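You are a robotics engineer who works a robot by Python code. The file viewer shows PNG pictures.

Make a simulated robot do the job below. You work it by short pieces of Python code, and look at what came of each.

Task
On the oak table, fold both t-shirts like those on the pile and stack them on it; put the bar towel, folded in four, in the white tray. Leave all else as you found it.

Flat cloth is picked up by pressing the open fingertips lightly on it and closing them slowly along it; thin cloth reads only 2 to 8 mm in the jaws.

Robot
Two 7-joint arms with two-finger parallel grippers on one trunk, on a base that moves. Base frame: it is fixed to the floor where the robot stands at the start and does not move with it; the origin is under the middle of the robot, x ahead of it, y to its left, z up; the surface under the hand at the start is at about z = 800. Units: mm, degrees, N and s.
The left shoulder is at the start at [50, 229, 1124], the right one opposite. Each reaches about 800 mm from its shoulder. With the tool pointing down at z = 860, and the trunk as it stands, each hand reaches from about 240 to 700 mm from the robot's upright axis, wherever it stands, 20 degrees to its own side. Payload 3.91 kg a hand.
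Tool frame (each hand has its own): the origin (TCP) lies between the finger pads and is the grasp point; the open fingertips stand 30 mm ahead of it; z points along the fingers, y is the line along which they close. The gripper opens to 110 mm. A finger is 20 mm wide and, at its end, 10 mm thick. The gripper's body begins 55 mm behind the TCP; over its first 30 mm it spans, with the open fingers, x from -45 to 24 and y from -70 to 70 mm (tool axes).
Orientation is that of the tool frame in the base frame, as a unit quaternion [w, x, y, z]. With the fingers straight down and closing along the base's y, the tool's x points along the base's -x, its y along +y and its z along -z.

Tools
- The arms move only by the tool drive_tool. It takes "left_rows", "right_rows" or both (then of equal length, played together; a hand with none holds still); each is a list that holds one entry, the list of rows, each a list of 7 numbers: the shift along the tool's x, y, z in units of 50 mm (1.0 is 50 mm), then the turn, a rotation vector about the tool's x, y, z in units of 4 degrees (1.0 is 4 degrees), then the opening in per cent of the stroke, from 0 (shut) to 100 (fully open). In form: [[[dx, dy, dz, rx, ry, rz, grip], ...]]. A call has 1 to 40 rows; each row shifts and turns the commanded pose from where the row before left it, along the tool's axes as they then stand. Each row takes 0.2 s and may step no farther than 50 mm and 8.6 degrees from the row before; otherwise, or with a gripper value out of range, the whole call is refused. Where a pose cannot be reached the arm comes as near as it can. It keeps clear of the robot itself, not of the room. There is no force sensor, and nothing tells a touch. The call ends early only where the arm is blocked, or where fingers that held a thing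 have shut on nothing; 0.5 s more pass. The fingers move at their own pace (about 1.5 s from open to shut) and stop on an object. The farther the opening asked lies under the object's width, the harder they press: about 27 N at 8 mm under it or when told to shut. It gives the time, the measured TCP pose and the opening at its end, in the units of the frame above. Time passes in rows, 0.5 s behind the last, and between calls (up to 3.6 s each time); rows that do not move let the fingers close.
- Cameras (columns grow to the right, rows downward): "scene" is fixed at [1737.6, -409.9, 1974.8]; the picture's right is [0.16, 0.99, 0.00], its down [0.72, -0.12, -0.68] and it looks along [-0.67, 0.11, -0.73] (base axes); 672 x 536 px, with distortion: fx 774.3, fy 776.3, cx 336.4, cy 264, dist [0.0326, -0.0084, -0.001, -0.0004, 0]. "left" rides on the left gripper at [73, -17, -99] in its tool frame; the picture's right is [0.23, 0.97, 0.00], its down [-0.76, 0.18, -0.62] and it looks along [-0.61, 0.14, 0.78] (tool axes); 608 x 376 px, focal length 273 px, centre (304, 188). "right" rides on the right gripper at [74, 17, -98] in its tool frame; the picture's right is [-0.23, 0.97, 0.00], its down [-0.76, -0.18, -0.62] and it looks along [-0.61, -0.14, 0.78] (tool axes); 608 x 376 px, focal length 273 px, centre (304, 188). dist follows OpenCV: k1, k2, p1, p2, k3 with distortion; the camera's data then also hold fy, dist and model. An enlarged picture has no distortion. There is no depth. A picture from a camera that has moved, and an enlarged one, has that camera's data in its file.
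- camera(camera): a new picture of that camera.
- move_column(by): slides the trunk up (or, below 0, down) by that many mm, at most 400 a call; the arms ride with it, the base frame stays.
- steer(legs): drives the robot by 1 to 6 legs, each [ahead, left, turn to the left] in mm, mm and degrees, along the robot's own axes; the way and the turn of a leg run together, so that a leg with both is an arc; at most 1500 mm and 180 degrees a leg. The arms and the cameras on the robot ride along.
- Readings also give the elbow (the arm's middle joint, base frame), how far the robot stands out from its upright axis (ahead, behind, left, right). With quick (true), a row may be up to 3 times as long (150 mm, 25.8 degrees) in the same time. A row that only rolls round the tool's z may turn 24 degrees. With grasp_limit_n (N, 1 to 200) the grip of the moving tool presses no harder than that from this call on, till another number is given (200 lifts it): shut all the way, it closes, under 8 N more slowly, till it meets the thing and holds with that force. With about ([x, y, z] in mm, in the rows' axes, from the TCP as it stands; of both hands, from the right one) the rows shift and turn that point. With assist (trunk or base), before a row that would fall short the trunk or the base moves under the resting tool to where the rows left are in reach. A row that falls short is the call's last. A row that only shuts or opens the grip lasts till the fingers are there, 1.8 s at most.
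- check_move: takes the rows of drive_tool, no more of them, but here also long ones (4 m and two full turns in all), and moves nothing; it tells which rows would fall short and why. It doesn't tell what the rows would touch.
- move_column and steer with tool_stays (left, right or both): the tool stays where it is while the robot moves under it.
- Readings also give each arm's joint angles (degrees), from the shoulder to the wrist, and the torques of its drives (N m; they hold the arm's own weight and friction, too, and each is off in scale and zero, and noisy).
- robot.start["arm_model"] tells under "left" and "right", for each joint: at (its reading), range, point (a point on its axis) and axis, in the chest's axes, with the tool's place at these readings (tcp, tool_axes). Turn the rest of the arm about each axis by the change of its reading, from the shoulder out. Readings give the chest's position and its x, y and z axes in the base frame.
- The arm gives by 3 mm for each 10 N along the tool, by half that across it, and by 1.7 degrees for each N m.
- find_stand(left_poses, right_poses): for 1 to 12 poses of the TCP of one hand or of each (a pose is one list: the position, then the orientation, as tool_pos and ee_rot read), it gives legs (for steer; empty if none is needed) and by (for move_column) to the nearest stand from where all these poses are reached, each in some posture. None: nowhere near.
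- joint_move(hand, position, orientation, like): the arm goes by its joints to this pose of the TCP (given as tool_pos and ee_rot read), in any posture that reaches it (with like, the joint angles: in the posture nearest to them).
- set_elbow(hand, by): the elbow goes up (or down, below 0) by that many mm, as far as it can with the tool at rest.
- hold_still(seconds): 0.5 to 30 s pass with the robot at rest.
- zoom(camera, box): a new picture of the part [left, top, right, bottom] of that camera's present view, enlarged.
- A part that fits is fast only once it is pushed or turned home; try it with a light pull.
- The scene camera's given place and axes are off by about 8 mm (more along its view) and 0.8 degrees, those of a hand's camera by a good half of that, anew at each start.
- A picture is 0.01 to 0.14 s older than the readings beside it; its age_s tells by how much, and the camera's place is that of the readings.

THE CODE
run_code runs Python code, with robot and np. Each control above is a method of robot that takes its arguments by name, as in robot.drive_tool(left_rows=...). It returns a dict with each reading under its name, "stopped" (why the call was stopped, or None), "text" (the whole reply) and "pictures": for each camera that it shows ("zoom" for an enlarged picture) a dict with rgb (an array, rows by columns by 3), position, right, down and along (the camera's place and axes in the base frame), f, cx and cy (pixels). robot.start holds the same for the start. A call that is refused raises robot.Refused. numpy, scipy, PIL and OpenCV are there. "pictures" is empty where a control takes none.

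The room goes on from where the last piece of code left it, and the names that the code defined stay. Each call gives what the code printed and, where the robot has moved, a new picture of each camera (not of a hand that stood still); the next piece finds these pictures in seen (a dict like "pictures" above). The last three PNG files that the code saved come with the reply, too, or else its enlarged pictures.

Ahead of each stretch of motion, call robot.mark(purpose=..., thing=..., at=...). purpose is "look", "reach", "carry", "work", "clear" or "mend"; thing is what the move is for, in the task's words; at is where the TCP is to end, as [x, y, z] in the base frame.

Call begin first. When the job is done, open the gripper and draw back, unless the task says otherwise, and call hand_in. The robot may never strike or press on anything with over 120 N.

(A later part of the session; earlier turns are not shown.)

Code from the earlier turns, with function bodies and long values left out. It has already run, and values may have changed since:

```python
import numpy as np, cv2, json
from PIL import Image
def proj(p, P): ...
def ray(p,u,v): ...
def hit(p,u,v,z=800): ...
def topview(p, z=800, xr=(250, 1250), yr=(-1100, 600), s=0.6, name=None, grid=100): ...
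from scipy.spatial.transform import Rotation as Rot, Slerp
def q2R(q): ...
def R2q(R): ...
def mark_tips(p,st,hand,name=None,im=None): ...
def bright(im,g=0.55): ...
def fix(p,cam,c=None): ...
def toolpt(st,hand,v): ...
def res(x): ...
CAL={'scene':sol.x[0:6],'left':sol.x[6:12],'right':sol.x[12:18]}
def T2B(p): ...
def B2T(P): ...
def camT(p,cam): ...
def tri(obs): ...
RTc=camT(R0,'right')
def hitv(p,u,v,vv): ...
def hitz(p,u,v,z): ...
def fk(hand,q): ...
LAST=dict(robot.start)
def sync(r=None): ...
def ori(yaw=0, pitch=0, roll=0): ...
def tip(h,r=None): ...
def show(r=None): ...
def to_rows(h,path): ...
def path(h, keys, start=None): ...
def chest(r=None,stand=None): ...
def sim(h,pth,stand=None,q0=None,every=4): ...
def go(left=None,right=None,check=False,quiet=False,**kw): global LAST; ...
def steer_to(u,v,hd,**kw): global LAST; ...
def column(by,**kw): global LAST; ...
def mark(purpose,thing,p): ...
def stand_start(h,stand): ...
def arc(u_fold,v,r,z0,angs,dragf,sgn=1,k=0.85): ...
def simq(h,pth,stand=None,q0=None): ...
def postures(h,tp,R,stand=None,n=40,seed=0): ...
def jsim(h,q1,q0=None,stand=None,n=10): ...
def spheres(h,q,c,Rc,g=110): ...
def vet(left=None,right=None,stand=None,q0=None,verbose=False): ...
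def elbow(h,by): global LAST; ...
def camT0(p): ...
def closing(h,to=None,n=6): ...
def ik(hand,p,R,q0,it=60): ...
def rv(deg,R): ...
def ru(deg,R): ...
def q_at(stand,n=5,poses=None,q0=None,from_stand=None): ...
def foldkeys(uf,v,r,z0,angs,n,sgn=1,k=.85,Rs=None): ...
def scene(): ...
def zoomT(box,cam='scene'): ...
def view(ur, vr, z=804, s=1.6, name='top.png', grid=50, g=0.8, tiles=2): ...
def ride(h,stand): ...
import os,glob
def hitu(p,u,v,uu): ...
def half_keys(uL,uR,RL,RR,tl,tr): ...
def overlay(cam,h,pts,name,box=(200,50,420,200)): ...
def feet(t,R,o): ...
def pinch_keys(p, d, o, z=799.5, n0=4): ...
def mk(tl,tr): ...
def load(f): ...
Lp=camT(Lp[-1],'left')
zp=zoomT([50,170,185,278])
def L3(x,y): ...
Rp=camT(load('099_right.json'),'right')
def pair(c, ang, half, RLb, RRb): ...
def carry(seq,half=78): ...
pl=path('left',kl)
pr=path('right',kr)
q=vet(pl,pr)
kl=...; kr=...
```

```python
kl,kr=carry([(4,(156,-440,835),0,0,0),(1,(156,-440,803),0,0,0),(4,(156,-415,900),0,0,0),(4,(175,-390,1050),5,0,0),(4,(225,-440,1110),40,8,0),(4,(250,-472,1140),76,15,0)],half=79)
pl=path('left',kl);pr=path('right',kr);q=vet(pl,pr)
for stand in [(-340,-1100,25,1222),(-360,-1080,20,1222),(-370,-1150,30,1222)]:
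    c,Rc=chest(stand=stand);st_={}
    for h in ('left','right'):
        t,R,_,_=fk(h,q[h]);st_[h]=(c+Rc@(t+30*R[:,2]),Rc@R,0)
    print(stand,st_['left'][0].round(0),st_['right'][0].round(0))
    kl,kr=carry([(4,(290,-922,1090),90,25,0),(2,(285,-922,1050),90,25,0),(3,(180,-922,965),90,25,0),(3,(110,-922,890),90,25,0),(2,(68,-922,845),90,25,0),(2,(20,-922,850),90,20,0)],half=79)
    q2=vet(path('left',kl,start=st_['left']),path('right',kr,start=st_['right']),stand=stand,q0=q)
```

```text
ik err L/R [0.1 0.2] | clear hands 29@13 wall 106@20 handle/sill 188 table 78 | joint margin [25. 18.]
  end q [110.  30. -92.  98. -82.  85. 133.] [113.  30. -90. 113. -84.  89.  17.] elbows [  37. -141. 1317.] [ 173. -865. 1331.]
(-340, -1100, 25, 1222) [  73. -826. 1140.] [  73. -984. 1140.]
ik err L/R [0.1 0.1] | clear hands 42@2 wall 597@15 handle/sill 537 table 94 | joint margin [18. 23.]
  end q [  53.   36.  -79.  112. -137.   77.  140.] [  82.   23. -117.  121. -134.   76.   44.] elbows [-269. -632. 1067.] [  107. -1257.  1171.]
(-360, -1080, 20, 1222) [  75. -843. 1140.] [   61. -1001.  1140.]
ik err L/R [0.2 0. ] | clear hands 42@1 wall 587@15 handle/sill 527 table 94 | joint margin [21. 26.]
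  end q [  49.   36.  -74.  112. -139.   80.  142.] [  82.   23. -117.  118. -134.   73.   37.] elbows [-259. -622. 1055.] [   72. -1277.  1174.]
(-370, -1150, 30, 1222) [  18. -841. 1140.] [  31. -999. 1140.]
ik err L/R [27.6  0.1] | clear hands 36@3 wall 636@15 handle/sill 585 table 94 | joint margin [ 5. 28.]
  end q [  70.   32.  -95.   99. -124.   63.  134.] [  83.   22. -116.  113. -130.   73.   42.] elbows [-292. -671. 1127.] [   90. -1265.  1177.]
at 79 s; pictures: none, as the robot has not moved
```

```python
mark('reach','folded t-shirt',(158,-448,834))
RL=ru(9,ori(180));RR=ru(11,rv(8,ori(-180)))
pl=path('left',[(4,(240,-435,862),RL,40),(2,(238,-449,838),RL,40)])
pr=path('right',[(4,(80,-432,862),RR,40),(2,(81,-445,838),RR,40)])
q=vet(pl,pr);r=go(pl,pr)
overlay('left','left',feet(tip('left',LAST),RL,40)+feet((238,-449,805),RL,40),'a.png')
overlay('right','right',feet(tip('right',LAST),RR,40)+feet((81,-445,805),RR,40),'b.png')
```

```text
ik err L/R [0.2 0. ] | clear hands 37@3 wall 115@0 handle/sill 193 table 104 | joint margin [25. 24.]
  end q [  70.   11.  -94.   82. -113.   88.   62.] [  72.    8. -109.  113. -128.   74.  125.] elbows [  83. -233. 1114.] [ 187. -745. 1120.]
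t 81.2 stopped None | robot [-201. -562.] 11.3 chest z 1222.8 out [550.0, 300.0, 330.0, 320.0]
  left tip [ 238.1 -449.   838.2] err [0.1 0.  0.2] rot err 0.3 open 39.1 elbow [  68. -237. 1079.] q [62, 11, -83, 82, -122, 95, 59] tq [13.75, -0.48, 5.71, 3.48]
  right tip [  80.9 -445.3  837.9] err [-0.1 -0.3 -0.1] rot err 0.3 open 39.1 elbow [ 177. -756. 1092.] q [66, 10, -103, 113, -132, 79, 121] tq [7.34, -1.15, 3.82, 2.31]
at 81 s; pictures: scene, right, left, a.png, b.png
```

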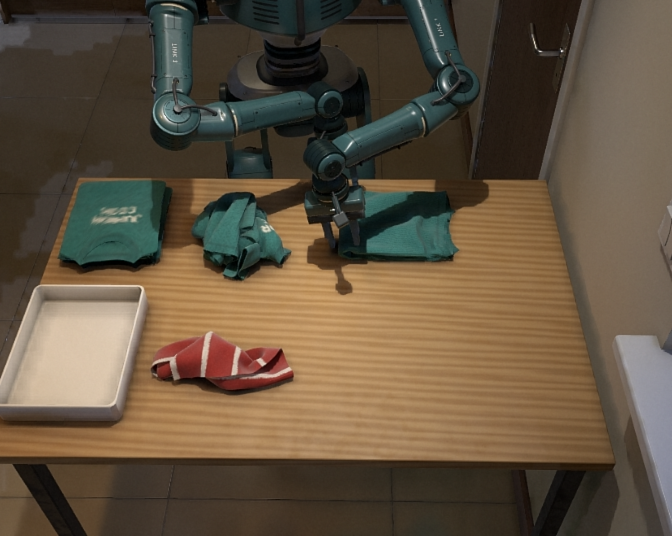

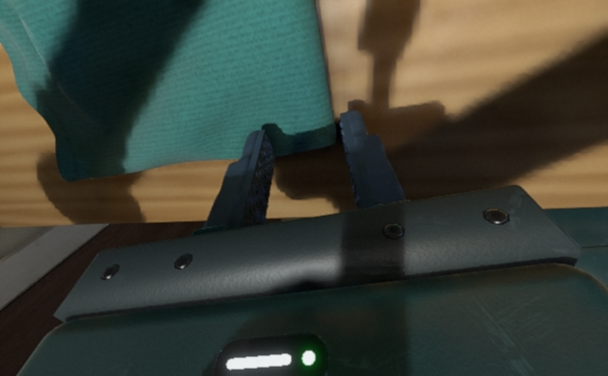

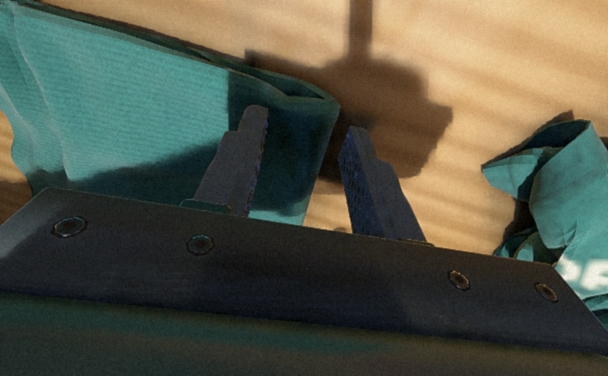

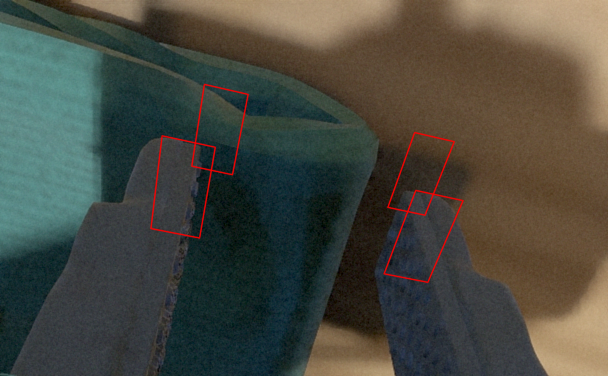

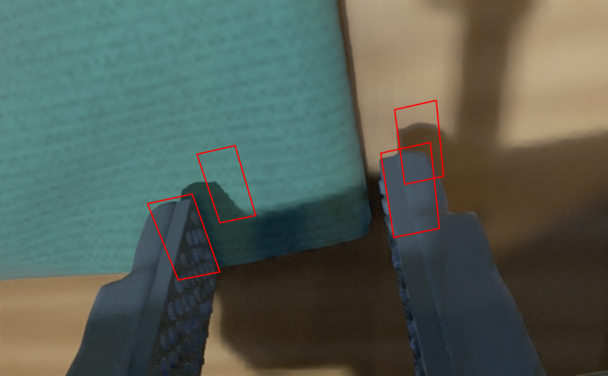

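```python
def pinch2(p,d,o,z0,z1,n0=3):
    p=np.array([p[0],p[1],0.]);d=np.array([d[0],d[1],0.]);Z=np.array([0,0,1.])
    return [(n0,p+Z*(z0+8),None,o),(2,p+Z*z0,None,o),(4,p+d*(o-16)/2+Z*z1,None,16),(1,p+d*(o-12)/2+Z*z1,None,0),(2,None,None,0)]
pl=path('left',pinch2((235,-450),(0,1),40,804.5,803))
pr=path('right',pinch2((81,-444),(0,1),40,806,804.5))
r=go(pl,pr)
if min(r['left_opening'],r['right_opening'])>4:
    mark('carry','folded t-shirt',(68,-922,872))
    pl=path('left',[(2,(235,-434,830),None,None),(4,(235,-408,915),ori(180),None)])
    pr=path('right',[(2,(81,-429,830),None,None),(4,(80,-404,915),rv(8,ori(-180)),None)])
    q=vet(pl,pr);r=go(pl,pr)
    z=zoomT([310,130,480,280]);Image.fromarray(bright(z['rgb'],.7)).save('a.png')
```

```text
t 83.8 stopped None | robot [-201. -562.] 11.3 chest z 1223.6 out [540.0, 300.0, 340.0, 310.0]
  left tip [ 235.9 -438.   808. ] err [ 0.9 -2.   5. ] rot err 0.3 open 7.0 elbow [  59. -232. 1069.] q [60, 12, -85, 80, -124, 91, 57] tq [9.52, 0.36, 2.59, 1.51]
  right tip [  81.  -430.4  807.8] err [ 0.  -0.4  3.3] rot err 0.4 open 7.2 elbow [ 168. -744. 1078.] q [63, 7, -106, 106, -134, 75, 120] tq [5.54, -0.39, 2.42, 1.28]
ik err L/R [0.1 0. ] | clear hands 27@5 wall 130@5 handle/sill 222 table 82 | joint margin [25. 18.]
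  end q [  73.   25.  -84.   94. -105.   90.   58.] [  78.   -5.  -98.  102. -110.   90.  120.] elbows [  57. -165. 1141.] [ 180. -674. 1159.]
t 85.5 stopped None | robot [-201. -562.] 11.3 chest z 1223.4 out [550.0, 300.0, 400.0, 300.0]
  left tip [ 234.7 -407.5  915.8] err [-0.3  0.5  0.8] rot err 0.2 open 6.7 elbow [  49. -172. 1108.] q [66, 24, -74, 95, -112, 97, 55] tq [13.8, -0.23, 5.87, 2.56]
  right tip [  80.2 -404.2  914.8] err [ 0.2 -0.2 -0.2] rot err 0.4 open 6.7 elbow [ 176. -677. 1137.] q [74, -5, -95, 103, -114, 94, 119] tq [7.14, -1.04, 3.96, 1.65]
at 86 s; pictures: scene, right, left, a.png
```

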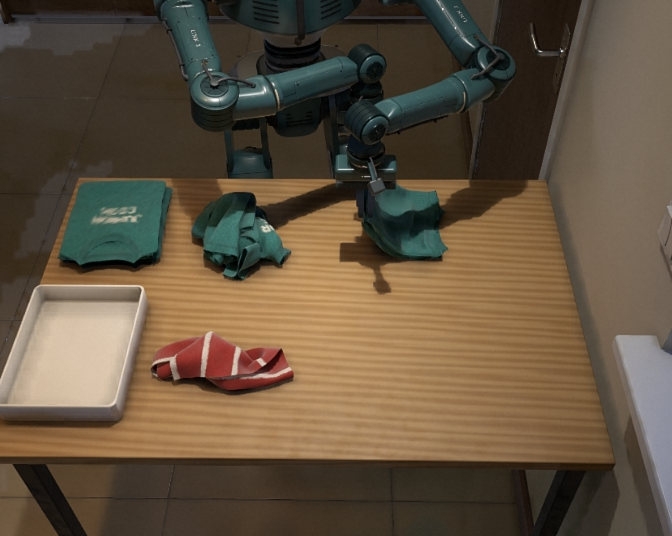

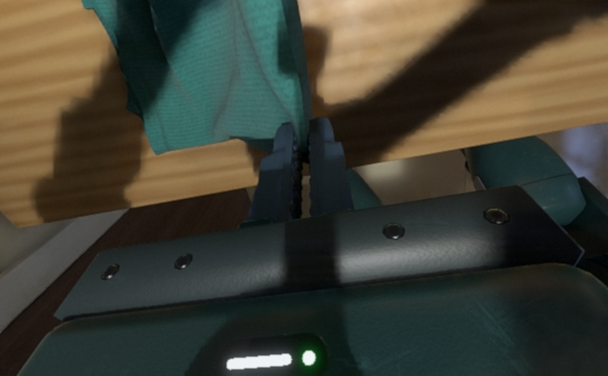

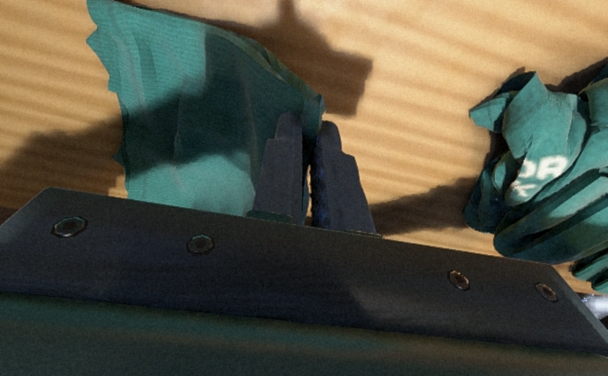

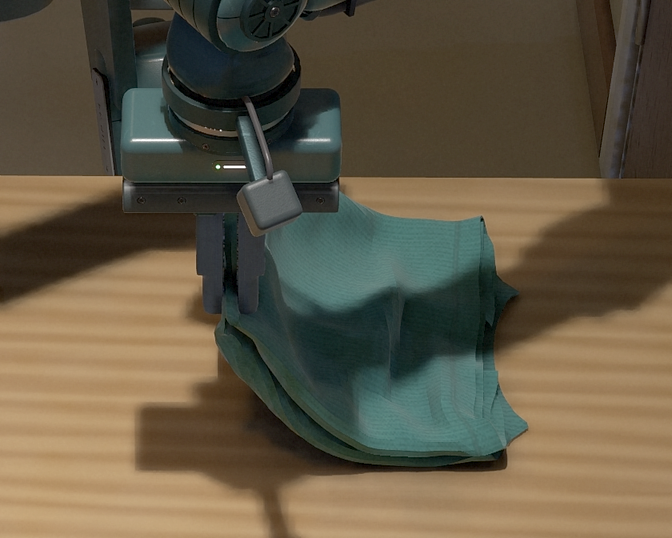

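```python
kl,kr=carry([(6,(172,-392,1050),4,0,0),(6,(222,-438,1110),40,8,0),(6,(250,-472,1140),78,15,0)],half=78.5)
pl=path('left',kl);pr=path('right',kr);q=vet(pl,pr);rr=go(pl,pr,check=True)
if 'every row' in rr['text']:
    r=go(pl,pr)
    z=zoomT([240,60,440,240]);Image.fromarray(bright(z['rgb'],.7)).save('a.png')
```

```text
ik err L/R [0.2 0.2] | clear hands 25@0 wall 107@16 handle/sill 225 table 218 | joint margin [22. 17.]
  end q [ 116.   30. -100.   99.  -78.   80.  135.] [112.  31. -90. 113. -85.  89.  15.] elbows [  28. -145. 1343.] [ 174. -867. 1328.]
max step 28.6 mm 6.4 deg
every row is in reach
t 89.8 stopped None | robot [-201. -562.] 11.3 chest z 1222.5 out [530.0, 300.0, 430.0, 430.0]
  left tip [ 267.1 -395.2 1140.6] err [0.7 0.  0.6] rot err 0.4 open 6.4 elbow [  56. -144. 1257.] q [96, 29, -74, 99, -93, 98, 137] tq [14.31, 1.9, 5.83, -0.39]
  right tip [ 234.5 -547.9 1140. ] err [0.8 0.8 0. ] rot err 0.2 open 6.4 elbow [ 187. -860. 1289.] q [103, 30, -80, 113, -90, 97, 15] tq [8.58, 1.28, 4.08, -1.29]
at 90 s; pictures: scene, right, left, a.png
```

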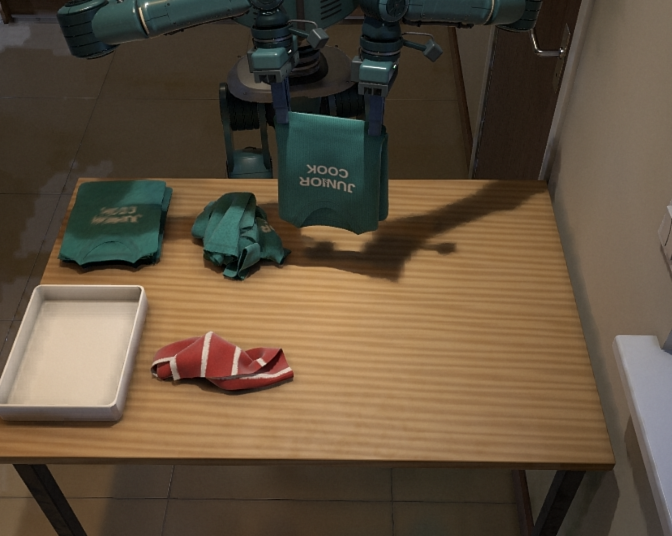

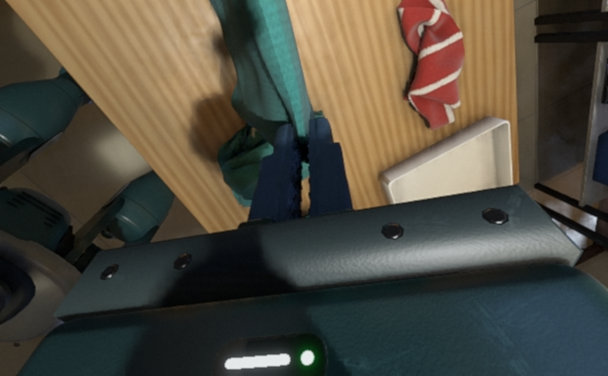

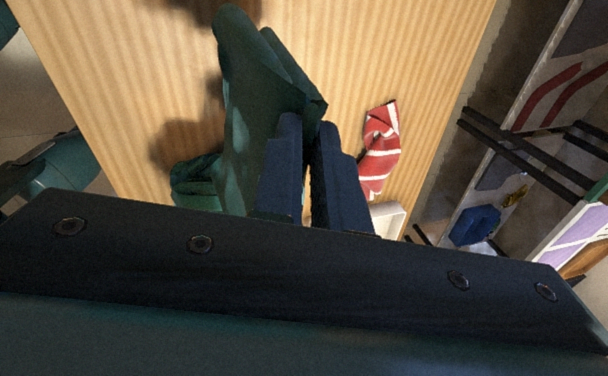

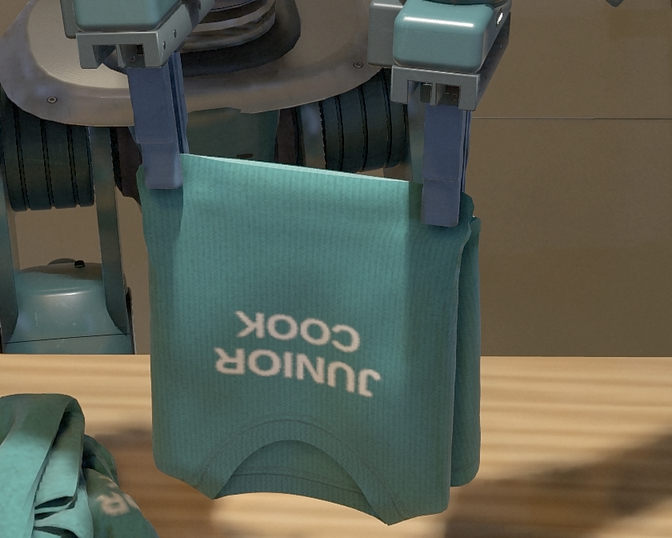

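```python
Z3=camT(load('003_zoom.json'),'scene');Z3['f']=float(Z3['f'])
print(tri([(Lp,L3(203,160)),(Z3,(171,355))]))
print('hang bottom',hitu(z,388,524,262),hitu(z,215,497,245))
# silhouette of the heap in the right camera, looking along -V
Rq=camT(load('084_right.json'),'right');print(Rq['position'].round(0))
Rq=camT(load('070_right.json'),'right');print(Rq['position'].round(0))
for zz in (860,880,900): print(zz,hit(Z3,350,100,zz).round(0),hit(Z3,280,230,zz).round(0))
print('near foot',hit(RTc,300,135,830).round(0))
```

```text
(array([ 273.24184981, -721.3050657 ,  862.86438697]), [1.8748177414926688, 1.874817741492761])
hang bottom [ 262.         -419.63148129  890.36358406] [ 245.         -531.45511248  896.89803332]
[ 167. -459. 1005.]
[ 274. -466.  991.]
860 [ 108. -659.  860.] [ 195. -682.  860.]
880 [ 130. -655.  880.] [ 215. -677.  880.]
900 [ 152. -650.  900.] [ 235. -673.  900.]
near foot [  87. -637.  830.]
at 90 s; pictures: none, as the robot has not moved
```

```python
r=steer_to(-345,-1080,21)
kl,kr=carry([(9,(283,-922,1095),90,20,0)],half=78.5)
pl=path('left',kl);pr=path('right',kr);q=vet(pl,pr);rr=go(pl,pr,check=True)
if 'every row' in rr['text']:
    r=go(pl,pr)
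    z=zoomT([20,90,220,290]);Image.fromarray(bright(z['rgb'],.7)).save('a.png')
```

```text
t 95.9 stopped None | robot [ -298. -1093.] 20.5 chest z 1222.4 out [530.0, 300.0, 430.0, 430.0]
  left tip [ 130.3 -853.2 1141.1] err [0. 0. 0.] rot err 0.0 open 6.4 elbow [-119. -640. 1257.] q [96, 29, -74, 99, -93, 98, 137] tq [14.13, 1.89, 6.14, -0.15]
  right tip [  124.2 -1009.6  1140.4] err [0. 0. 0.] rot err 0.0 open 6.4 elbow [  129. -1326.  1289.] q [103, 30, -80, 113, -90, 97, 15] tq [8.47, 0.79, 3.88, -1.5]
ik err L/R [0.2 0.1] | clear hands 41@1 wall 609@0 handle/sill 608 table 351 | joint margin [25. 25.]
  end q [ 97.  11. -87.  60. -96.  80. 119.] [103.  29. -94.  88. -97.  81. -11.] elbows [ -62. -717. 1262.] [  131. -1321.  1282.]
max step 18.2 mm 0.6 deg
every row is in reach
t 99.0 stopped None | robot [ -298. -1093.] 20.5 chest z 1222.4 out [660.0, 300.0, 340.0, 430.0]
  left tip [ 282.8 -844.5 1094.9] err [-0.2 -1.  -0.1] rot err 0.3 open 6.4 elbow [ -58. -720. 1241.] q [93, 10, -78, 60, -103, 84, 118] tq [17.35, 3.16, 5.04, 0.56]
  right tip [ 282.4 -999.8 1095.1] err [-0.6  0.7  0.1] rot err 0.5 open 6.4 elbow [  135. -1320.  1255.] q [96, 29, -85, 88, -103, 86, -13] tq [10.14, 1.69, 4.01, -0.9]
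at 100 s; pictures: scene, right, left, a.png
```

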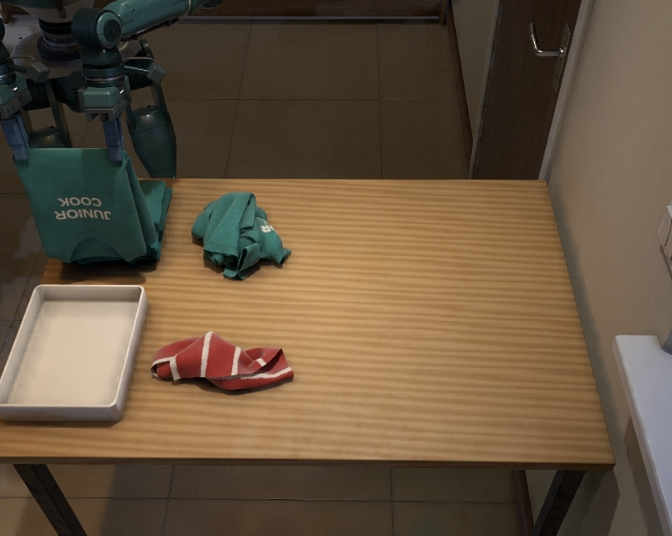

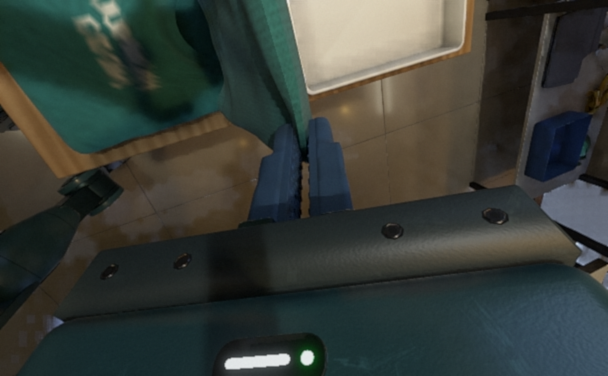

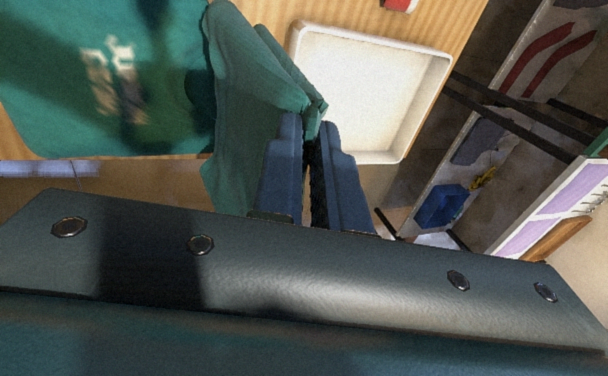

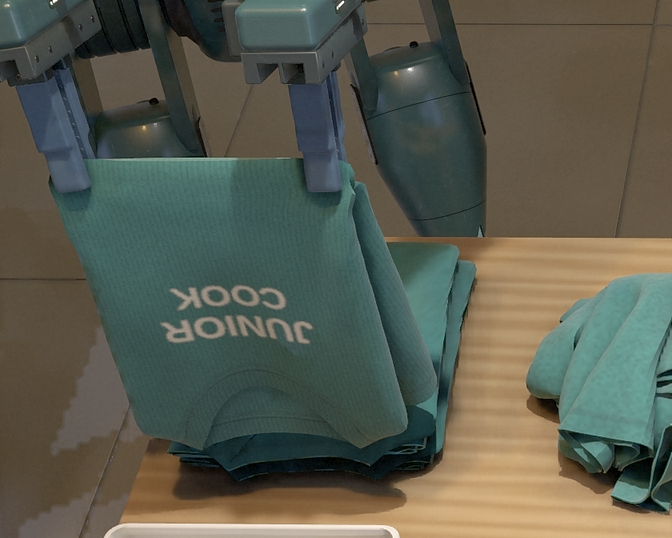

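```python
show()
z=zoomT([20,90,220,290]);Image.fromarray(mark_tips(fix(robot.zoom(camera='scene',box=[0,100,200,290])['pictures']['zoom'],'scene'),LAST,'left',None)).save('a.png')
zl=zoomT([160,0,400,150],'left');Image.fromarray(bright(zl['rgb'],.7)).save('b.png')
zr=zoomT([160,0,400,150],'right');Image.fromarray(bright(zr['rgb'],.7)).save('c.png')
Lc=camT(robot.camera(camera='left')['pictures']['left'],'left')
print('hem corner',tri([(Lc,(212,5)),(z,(436,392))]),'shoulder',tri([(Lc,(262,26)),(z,(407,428))]))
for uu in (265,283,300): print(uu,'collar tips',hitu(z,361,448,uu).round(0),hitu(z,200,449,uu).round(0))
```

```text
t 99.0 stopped None | robot [ -298. -1093.] 20.5 chest z 1222.4 out [660.0, 300.0, 340.0, 430.0]
  left tip [ 282.8 -844.5 1094.9] err [-0.2 -1.  -0.1] rot err 0.3 open 6.4 elbow [ -58. -720. 1241.] q [93, 10, -78, 60, -103, 84, 118] tq [17.35, 3.16, 5.04, 0.56]
  right tip [ 282.4 -999.8 1095.1] err [-0.6  0.7  0.1] rot err 0.5 open 6.4 elbow [  135. -1320.  1255.] q [96, 29, -85, 88, -103, 86, -13] tq [10.14, 1.69, 4.01, -0.9]
hem corner (array([ 258.35761047, -817.45674112,  881.56947398]), [8.927631316415328, 8.927631316415269]) shoulder (array([ 305.89717998, -825.98191973,  894.53102672]), [7.670588897921597, 7.6705888979217205])
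265 collar tips [ 265. -872.  829.] [ 265. -993.  827.]
283 collar tips [ 283. -865.  848.] [ 283. -983.  846.]
300 collar tips [ 300. -857.  867.] [ 300. -974.  865.]
at 101 s; pictures: a.png, b.png, c.png
```

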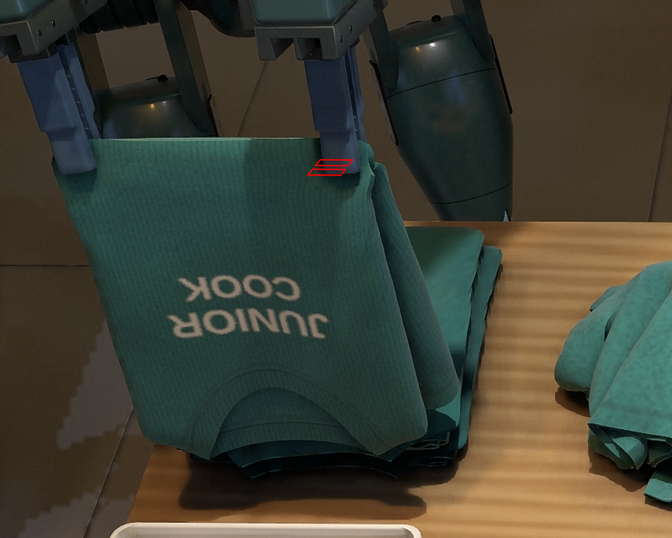

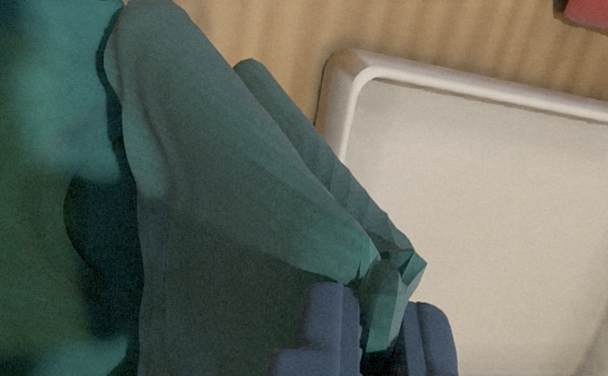

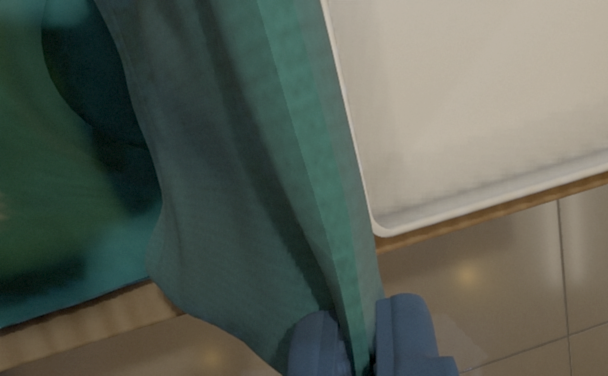

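```python
mark('carry','folded t-shirt',(42,-923,872))
seq=[(3,(291,-922,1057),90,20,0),(2,(262,-922,1036),90,20,0),(2,(215,-922,1008),90,22,0),(3,(150,-923,955),90,24,0),(3,(95,-924,898),90,26,0),(2,(66,-924,862),90,27,0),(2,(57,-924,848),90,27,0)]
kl,kr=carry(seq,half=78.5)
pl=path('left',kl);pr=path('right',kr);q=vet(pl,pr);rr=go(pl,pr,check=True)
if 'every row' in rr['text']:
    r=go(pl,pr)
    z=zoomT([30,140,210,290]);Image.fromarray(bright(z['rgb'],.7)).save('a.png')
```

```text
ik err L/R [0.2 0.2] | clear hands 41@2 wall 589@13 handle/sill 529 table 95 | joint margin [14. 23.]
  end q [  41.   42.  -71.  120. -150.   76.  142.] [  82.   15. -121.  120. -140.   80.   49.] elbows [-248. -625. 1041.] [  130. -1244.  1170.]
max step 29.3 mm 1.0 deg
every row is in reach
t 105.1 stopped None | robot [ -298. -1093.] 20.5 chest z 1222.4 out [440.0, 300.0, 490.0, 380.0]
  left tip [  59.4 -846.9  852.5] err [ 2.4 -1.4  4.5] rot err 1.2 open 7.5 elbow [-208. -601. 1111.] q [62, 44, -96, 120, -146, 66, 157] tq [5.59, 3.62, 1.5, 2.3]
  right tip [   57.9 -1002.1   850.9] err [0.9 0.4 2.9] rot err 0.6 open 7.0 elbow [  119. -1277.  1113.] q [70, 20, -109, 120, -147, 89, 38] tq [4.77, 0.44, 1.71, 2.19]
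at 105 s; pictures: scene, right, left, a.png
```

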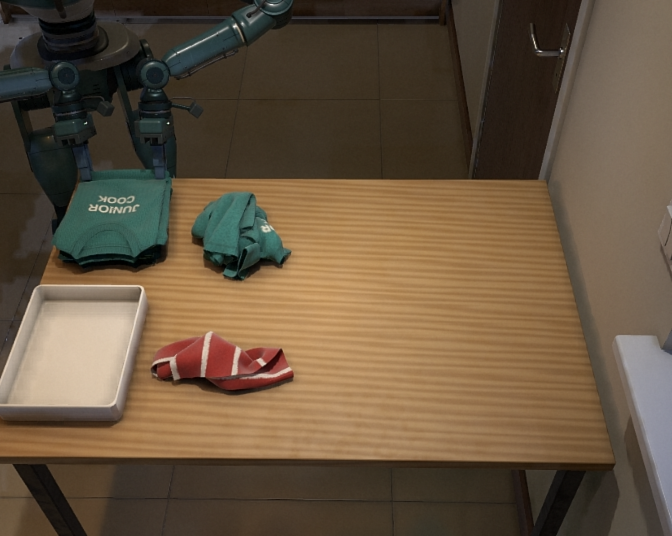

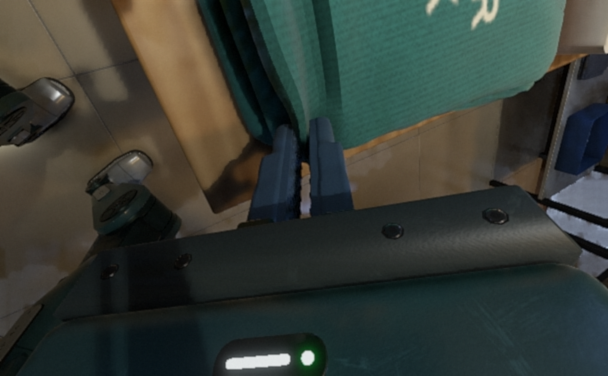

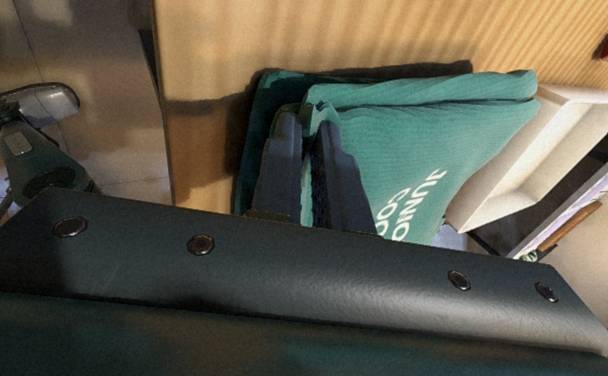

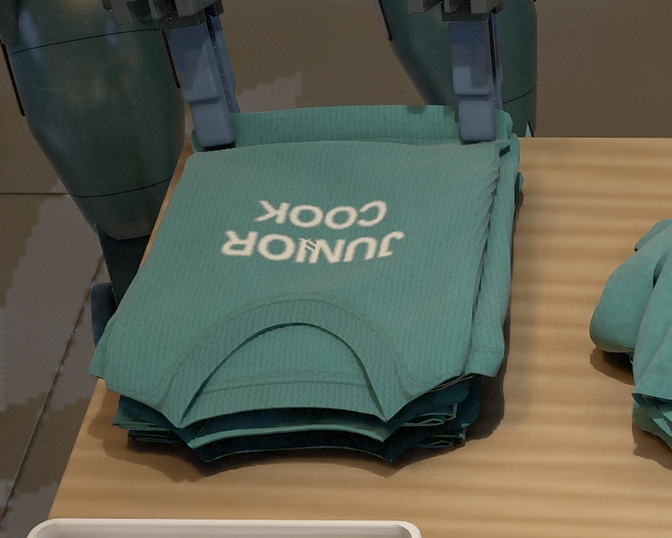

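```python
mark('clear','folded t-shirt',(30,-924,960))
seq=[(1,(57,-924,857),90,27,0),(3,(48,-924,864),90,24,0),(4,(14,-924,862),90,15,0),(4,(10,-922,930),88,8,0)]
kl,kr=carry(seq,half=78.5)
gs=[0,32,38,45]
kl=[(n,p,R,g) for (n,p,R,_),g in zip(kl,gs)];kr=[(n,p,R,g) for (n,p,R,_),g in zip(kr,gs)]
pl=path('left',kl);pr=path('right',kr);q=vet(pl,pr);rr=go(pl,pr,check=True)
if 'every row' in rr['text']:
    r=go(pl,pr)
    z=zoomT([30,140,210,290]);Image.fromarray(bright(z['rgb'],.7)).save('a.png')
    zl=zoomT([200,0,608,250],'left');Image.fromarray(bright(zl['rgb'],.7)).save('b.png')
```

```text
ik err L/R [0.2 0.2] | clear hands 41@9 wall 572@11 handle/sill 515 table 104 | joint margin [18. 18.]
  end q [  60.   42.  -73.  123. -116.   94.  143.] [  89.   21. -105.  126. -112.   77.   41.] elbows [-201. -607. 1108.] [  138. -1275.  1212.]
max step 25.3 mm 2.3 deg
every row is in reach
t 108.1 stopped None | robot [ -298. -1093.] 20.5 chest z 1223.5 out [430.0, 300.0, 490.0, 390.0]
  left tip [  12.5 -844.2  929.9] err [-0.2 -0.6 -0.1] rot err 0.2 open 43.5 elbow [-189. -595. 1162.] q [75, 44, -89, 124, -111, 84, 148] tq [11.49, 1.03, 5.88, 2.36]
  right tip [    6.6 -1001.    930.1] err [-0.6 -0.5  0.1] rot err 0.2 open 43.5 elbow [  129. -1289.  1147.] q [75, 23, -93, 127, -118, 89, 36] tq [7.67, 0.34, 3.89, 1.44]
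at 108 s; pictures: scene, right, left, a.png, b.png
```

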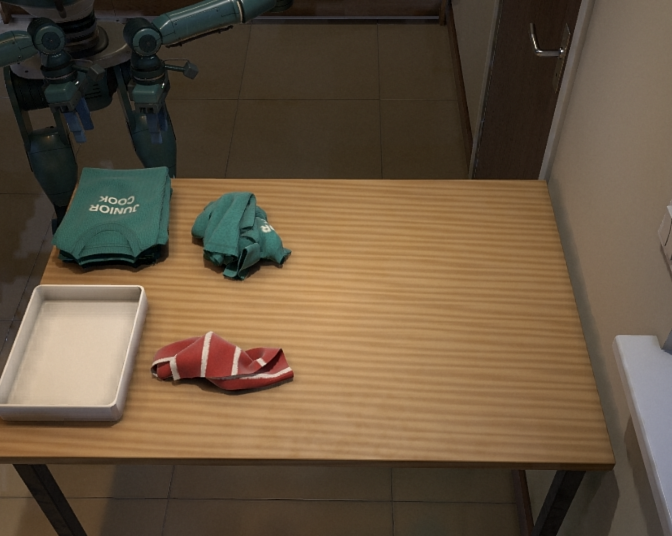

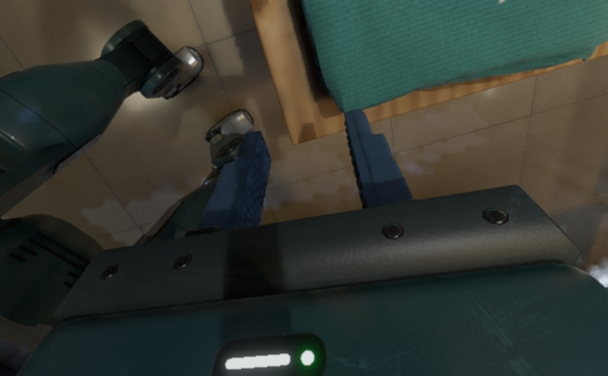

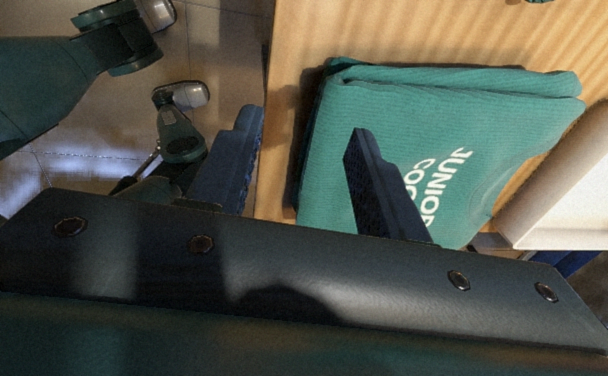

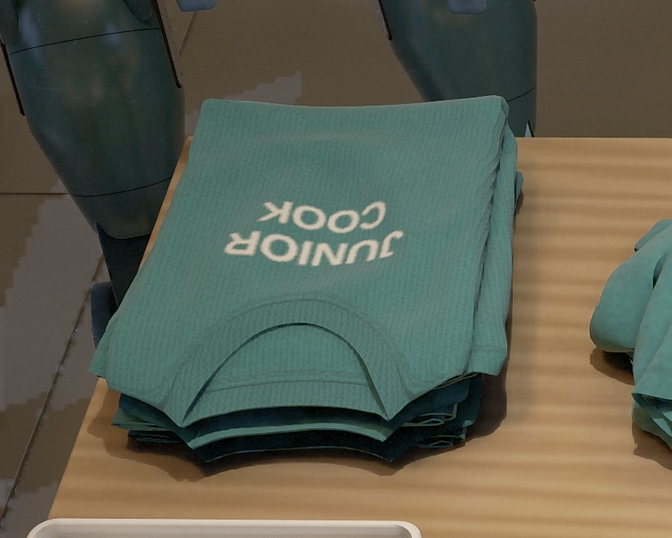

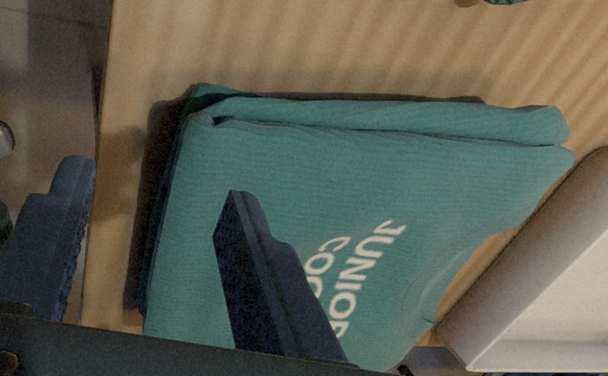

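```python
zc=zoomT([186,186,298,284]);Image.fromarray(cv2.resize(bright(zc['rgb'],.6),None,fx=1.7,fy=1.7,interpolation=cv2.INTER_CUBIC)).save('a.png')
tiles=[]
for f in sorted(os.listdir('pics')):
    if f.endswith('left.json') or f.endswith('right.json'):
        cam='left' if 'left' in f else 'right';p=camT(load(f),cam);c=np.array([190,-670,830.])
        d=(c-p['position'])@p['along']
        if d<50: continue
        uv=proj(p,c)
        if 0<uv[0]<608 and 0<uv[1]<195: print(f,p['position'].round(0),uv.round(0),round(d));tiles.append((f,p,uv,d))
```

```text
020_left.json [ -75. -541. 1166.] [173. 167.] 402
023_left.json [ -75. -541. 1166.] [173. 167.] 402
099_left.json [ 315. -538. 1113.] [316. 111.] 324
124_left.json [ 298. -388. 1040.] [553. 185.] 271
128_left.json [ 230. -323. 1256.] [219. 183.] 526
128_right.json [ 224. -494. 1280.] [273. 156.] 478
at 108 s; pictures: a.png
```

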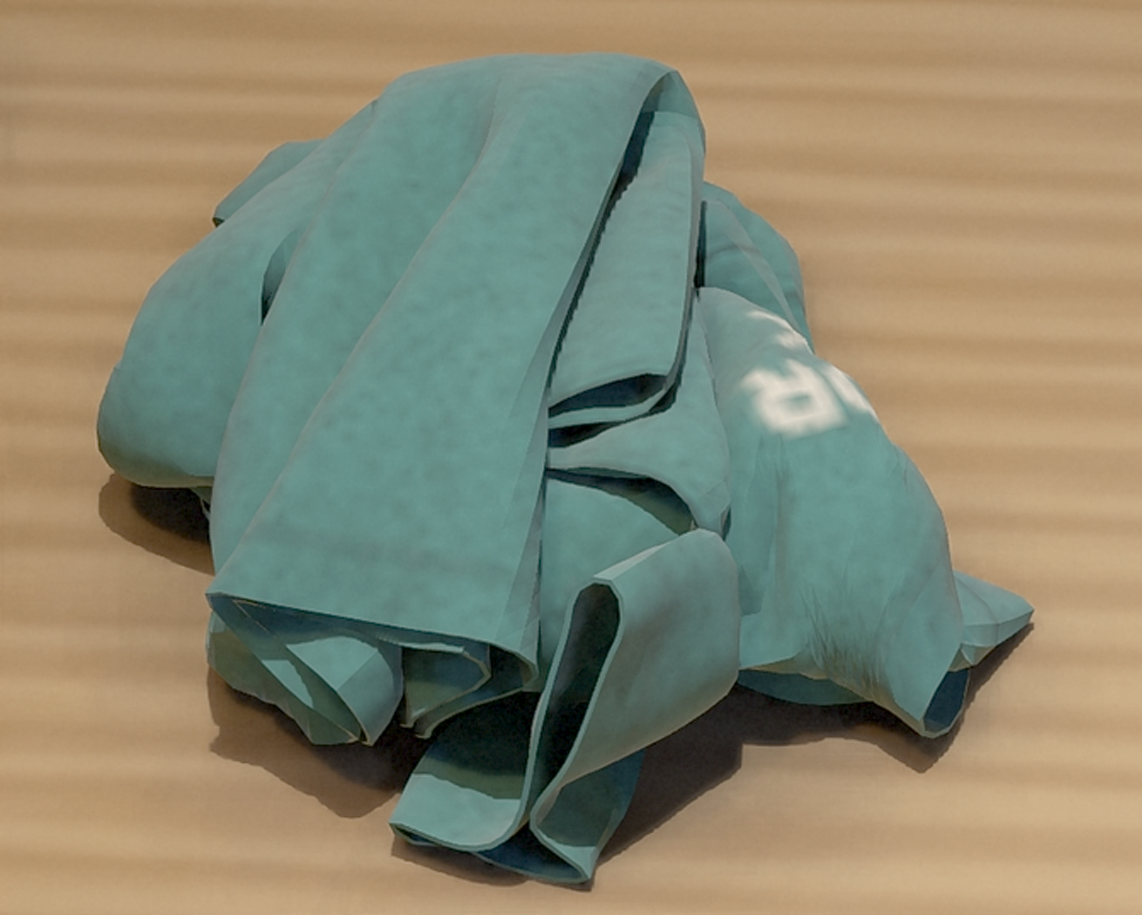

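```python
def crop(f,box,s):
    im=np.array(Image.open('pics/'+f).convert('RGB'))[box[1]:box[3],box[0]:box[2]]
    return cv2.resize(bright(im,.6),None,fx=s,fy=s,interpolation=cv2.INTER_CUBIC)
Image.fromarray(crop('099_left.png',(210,0,410,190),5)).save('a.png')
Image.fromarray(np.hstack([crop('124_left.png',(450,50,608,290),4),crop('115_left.png',(500,60,608,300),4)])).save('b.png')
Image.fromarray(np.hstack([crop('000_right.png',(195,110,365,240),4),crop('099_right.png',(310,0,480,130),4)])).save('c.png')
```

```text
at 108 s; pictures: a.png, b.png, c.png
```

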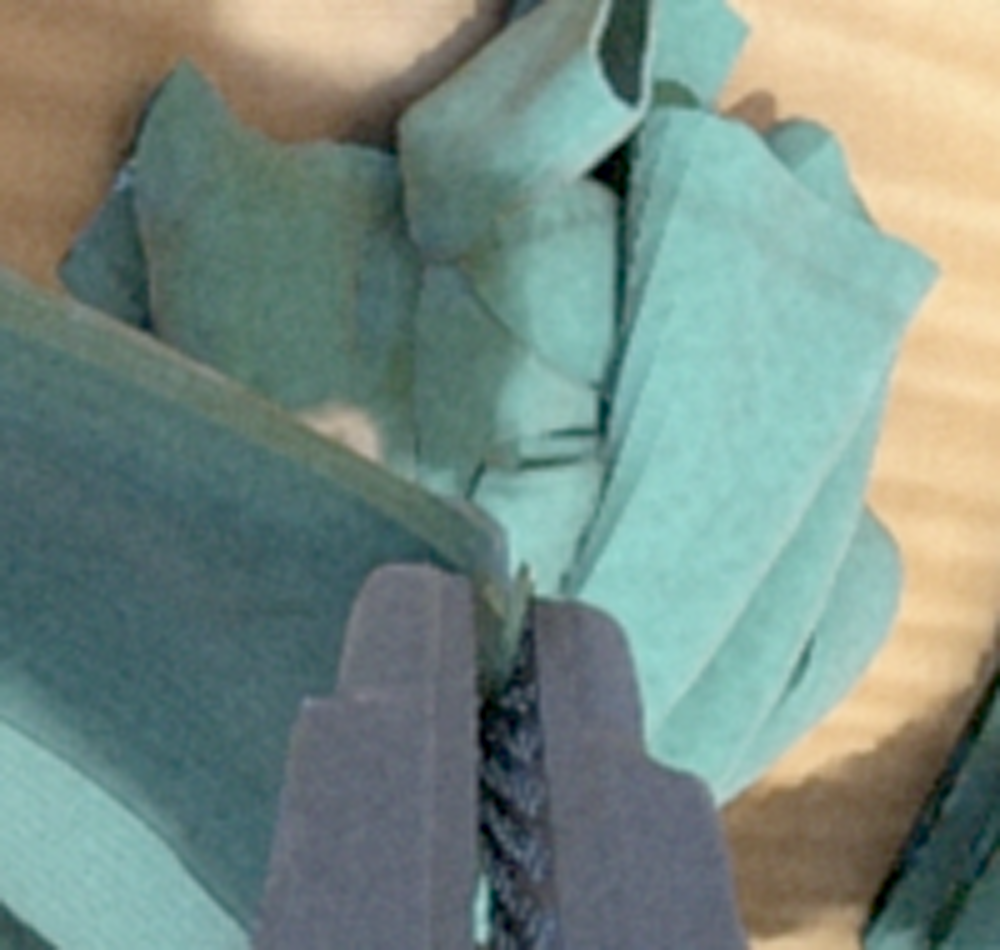

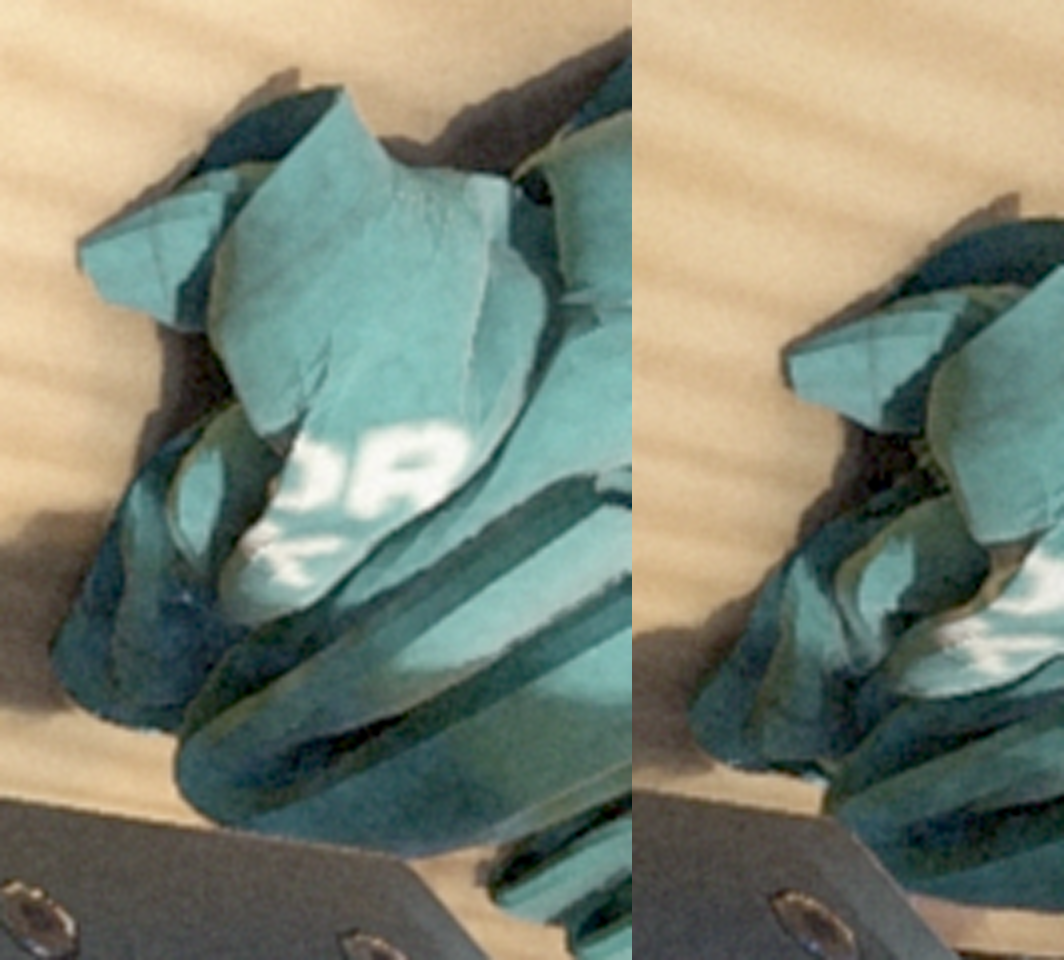

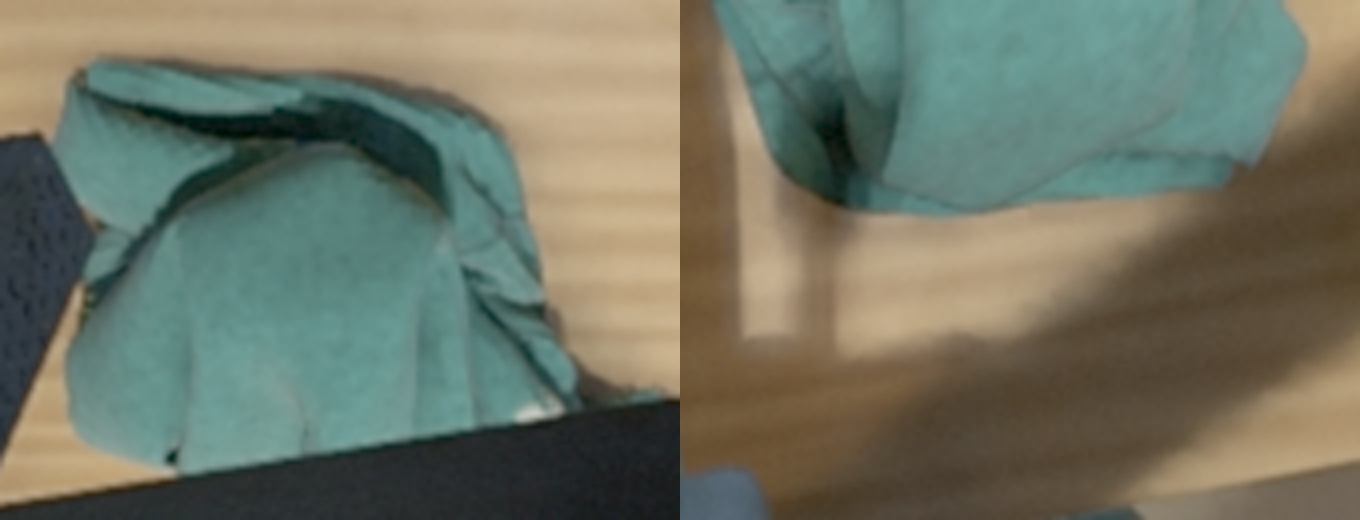

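```python
from scipy.ndimage import map_coordinates, gaussian_filter
EDG={'near':([0,0,802],[0,-1045,802],[1,0,0]),'left':([0,0,802],[688,0,802],[0,-1,0]),'right':([0,-1045,802],[688,-1045,802],[0,1,0]),'far':([688,0,802],[688,-1045,802],[-1,0,0])}
obsE=[];vis=[]
for f in sorted(os.listdir('pics')):
    if not(f.endswith('left.json') or f.endswith('right.json')): continue
    cam='left' if 'left' in f else 'right';raw=load(f);p=camT(raw,cam);rgb=gaussian_filter(raw['rgb'].astype(float),(0.7,0.7,0))
    wood=rgb[...,0]-rgb[...,2];cnt=0
    for name,(a,b,n) in EDG.items():
        a,b,n=map(np.array,(a,b,n))
        for s in np.linspace(.01,.99,50):
            P=a+(b-a)*s
            if (P-p['position'])@p['along']<80: continue
            uv=proj(p,P);t=proj(p,P+(b-a)/1000)-uv;t/=np.linalg.norm(t);nn=np.array([-t[1],t[0]])
            if nn@(proj(p,P+n)-uv)<0: nn=-nn
            if not(16<uv[0]<592 and 16<uv[1]<300): continue
            ss=np.arange(-14,14.1,.5);X=uv+ss[:,None]*nn
            w=map_coordinates(wood,[X[:,1],X[:,0]],order=1);G=map_coordinates(rgb[...,1]-rgb[...,0],[X[:,1],X[:,0]],order=1)
            if G.max()>-1 or w[-6:].min()<60 or w[:6].max()>45: continue
            g=np.gradient(w);i=g.argmax()
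            if 4<i<len(ss)-5 and g[i]>6: obsE.append((raw,cam,name,X[i],f));cnt+=1
    vis.append((f[:-5],cnt))
print([v for v in vis if v[1]],len(obsE))
from collections import Counter,defaultdict
print(Counter((o[1],o[2]) for o in obsE))
grp=defaultdict(list)
for raw,cam,name,uv,f in obsE: grp[(f,cam,name)].append((raw,uv))
def hits(p,UV,z):
    UV=np.array(UV);d=((UV[:,0]-p['cx'])/p['f'])[:,None]*p['right']+((UV[:,1]-p['cy'])/p['f'])[:,None]*p['down']+p['along']
    return p['position']+d*((z-p['position'][2])/d[:,2])[:,None]
def edge_res(C,geo=(0,0,-1045,688),pr=False):
    r=[]
    for (f,cam,name),L in grp.items():
        CAL['tmp']=C[cam];p=camT(L[0][0],'tmp');H=hits(p,[l[1] for l in L],802)
        e={'near':H[:,0]-geo[0],'left':H[:,1]-geo[1],'right':H[:,1]-geo[2],'far':H[:,0]-geo[3]}[name]
        d=np.linalg.norm(H-p['position'],axis=1);sig=2.5+0.006*d*d/(p['position'][2]-802)
        r+=list(e/sig/np.sqrt(max(1,len(e)/3)))
        if pr: print(f,name,len(e),np.round(np.median(e),1),np.round(e.std(),1),round(d.mean()))
    return np.array(r)
_=edge_res(CAL,pr=True)
```

```text
[('000_left', 31), ('000_right', 12), ('001_left', 31), ('001_right', 11), ('020_left', 32), ('020_right', 10), ('023_left', 35), ('023_right', 13), ('025_left', 1), ('027_right', 11), ('029_left', 3), ('029_right', 5), ('034_left', 2), ('034_right', 3), ('036_left', 2), ('036_right', 3), ('039_left', 2), ('039_right', 3), ('045_left', 1), ('052_left', 4), ('052_right', 1), ('059_left', 20), ('059_right', 5), ('064_left', 12), ('070_left', 33), ('070_right', 4), ('077_left', 5), ('077_right', 3), ('084_left', 6), ('084_right', 5), ('099_left', 1), ('099_right', 5), ('108_right', 4), ('115_right', 10), ('120_right', 4), ('124_right', 10), ('128_left', 31), ('128_right', 16), ('133_left',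 3), ('133_right', 1), ('138_left', 3), ('142_right', 3), ('147_left', 2), ('147_right', 2)] 404
Counter({('left', 'near'): 125, ('right', 'near'): 119, ('left', 'left'): 97, ('left', 'far'): 38, ('right', 'far'): 10, ('right', 'right'): 8, ('right', 'left'): 7})
000_left.json near 21 -2.2 0.7 431
000_left.json left 10 0.0 0.4 519
000_right.json near 11 -3.1 0.6 324
000_right.json right 1 9.6 0.0 623
001_left.json near 21 -2.1 0.8 431
001_left.json left 10 0.0 0.5 520
001_right.json near 10 -3.1 0.6 324
001_right.json right 1 9.6 0.0 623
020_left.json near 19 -3.0 0.3 447
020_left.json left 13 -0.0 0.7 694
020_right.json near 8 -4.1 0.9 334
020_right.json right 2 6.3 0.6 624
023_left.json near 22 -3.0 0.4 445
023_left.json left 13 -0.0 0.7 694
023_right.json near 11 -4.3 1.0 336
023_right.json right 2 6.9 0.1 623
025_left.json near 1 4.0 0.0 216
027_right.json near 9 -4.7 0.9 337
027_right.json right 2 6.0 0.1 630
029_left.json near 3 4.7 0.4 198
029_right.json near 5 -0.0 0.3 253
034_left.json near 2 6.0 0.0 154
034_right.json near 3 1.5 0.1 228
036_left.json near 2 5.7 0.0 154
036_right.json near 3 1.7 0.2 229
039_left.json near 2 4.7 0.3 170
039_right.json near 3 -0.4 0.2 224
045_left.json near 1 0.0 0.0 244
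052_left.json near 4 9.8 0.6 287
052_right.json near 1 -1.4 0.0 229
059_left.json near 2 8.1 0.3 350
059_left.json left 18 -8.2 0.4 376
059_right.json near 5 -0.5 0.3 296
064_left.json left 3 -13.5 1.7 380
064_left.json far 9 1.5 2.1 356
070_left.json near 4 6.1 0.3 396
070_left.json left 29 -3.7 1.2 396
070_right.json near 4 -0.0 0.3 347
077_left.json near 5 8.6 0.1 221
077_right.json near 3 0.0 0.2 280
084_left.json near 5 7.7 0.3 236
084_left.json left 1 0.0 0.0 399
084_right.json near 5 -2.1 0.6 276
099_left.json near 1 -5.5 0.0 545
099_right.json near 5 -4.6 0.5 436
108_right.json near 3 -1.4 0.5 286
108_right.json left 1 -8.5 0.0 375
115_right.json near 4 -3.6 0.3 307
115_right.json left 6 -5.5 0.9 453
120_right.json near 4 -0.9 1.2 391
124_right.json near 10 -3.5 1.0 329
128_left.json near 8 4.7 0.8 549
128_left.json far 23 20.5 2.3 746
128_right.json near 6 -4.9 1.1 559
128_right.json far 10 -4.1 0.5 721
133_left.json far 3 15.8 0.3 627
133_right.json near 1 -4.2 0.0 500
138_left.json far 3 16.2 0.7 628
142_right.json near 3 -5.6 0.2 182
147_left.json near 2 -0.2 0.2 255
147_right.json near 2 -7.7 0.1 270
at 108 s; pictures: none, as the robot has not moved
```

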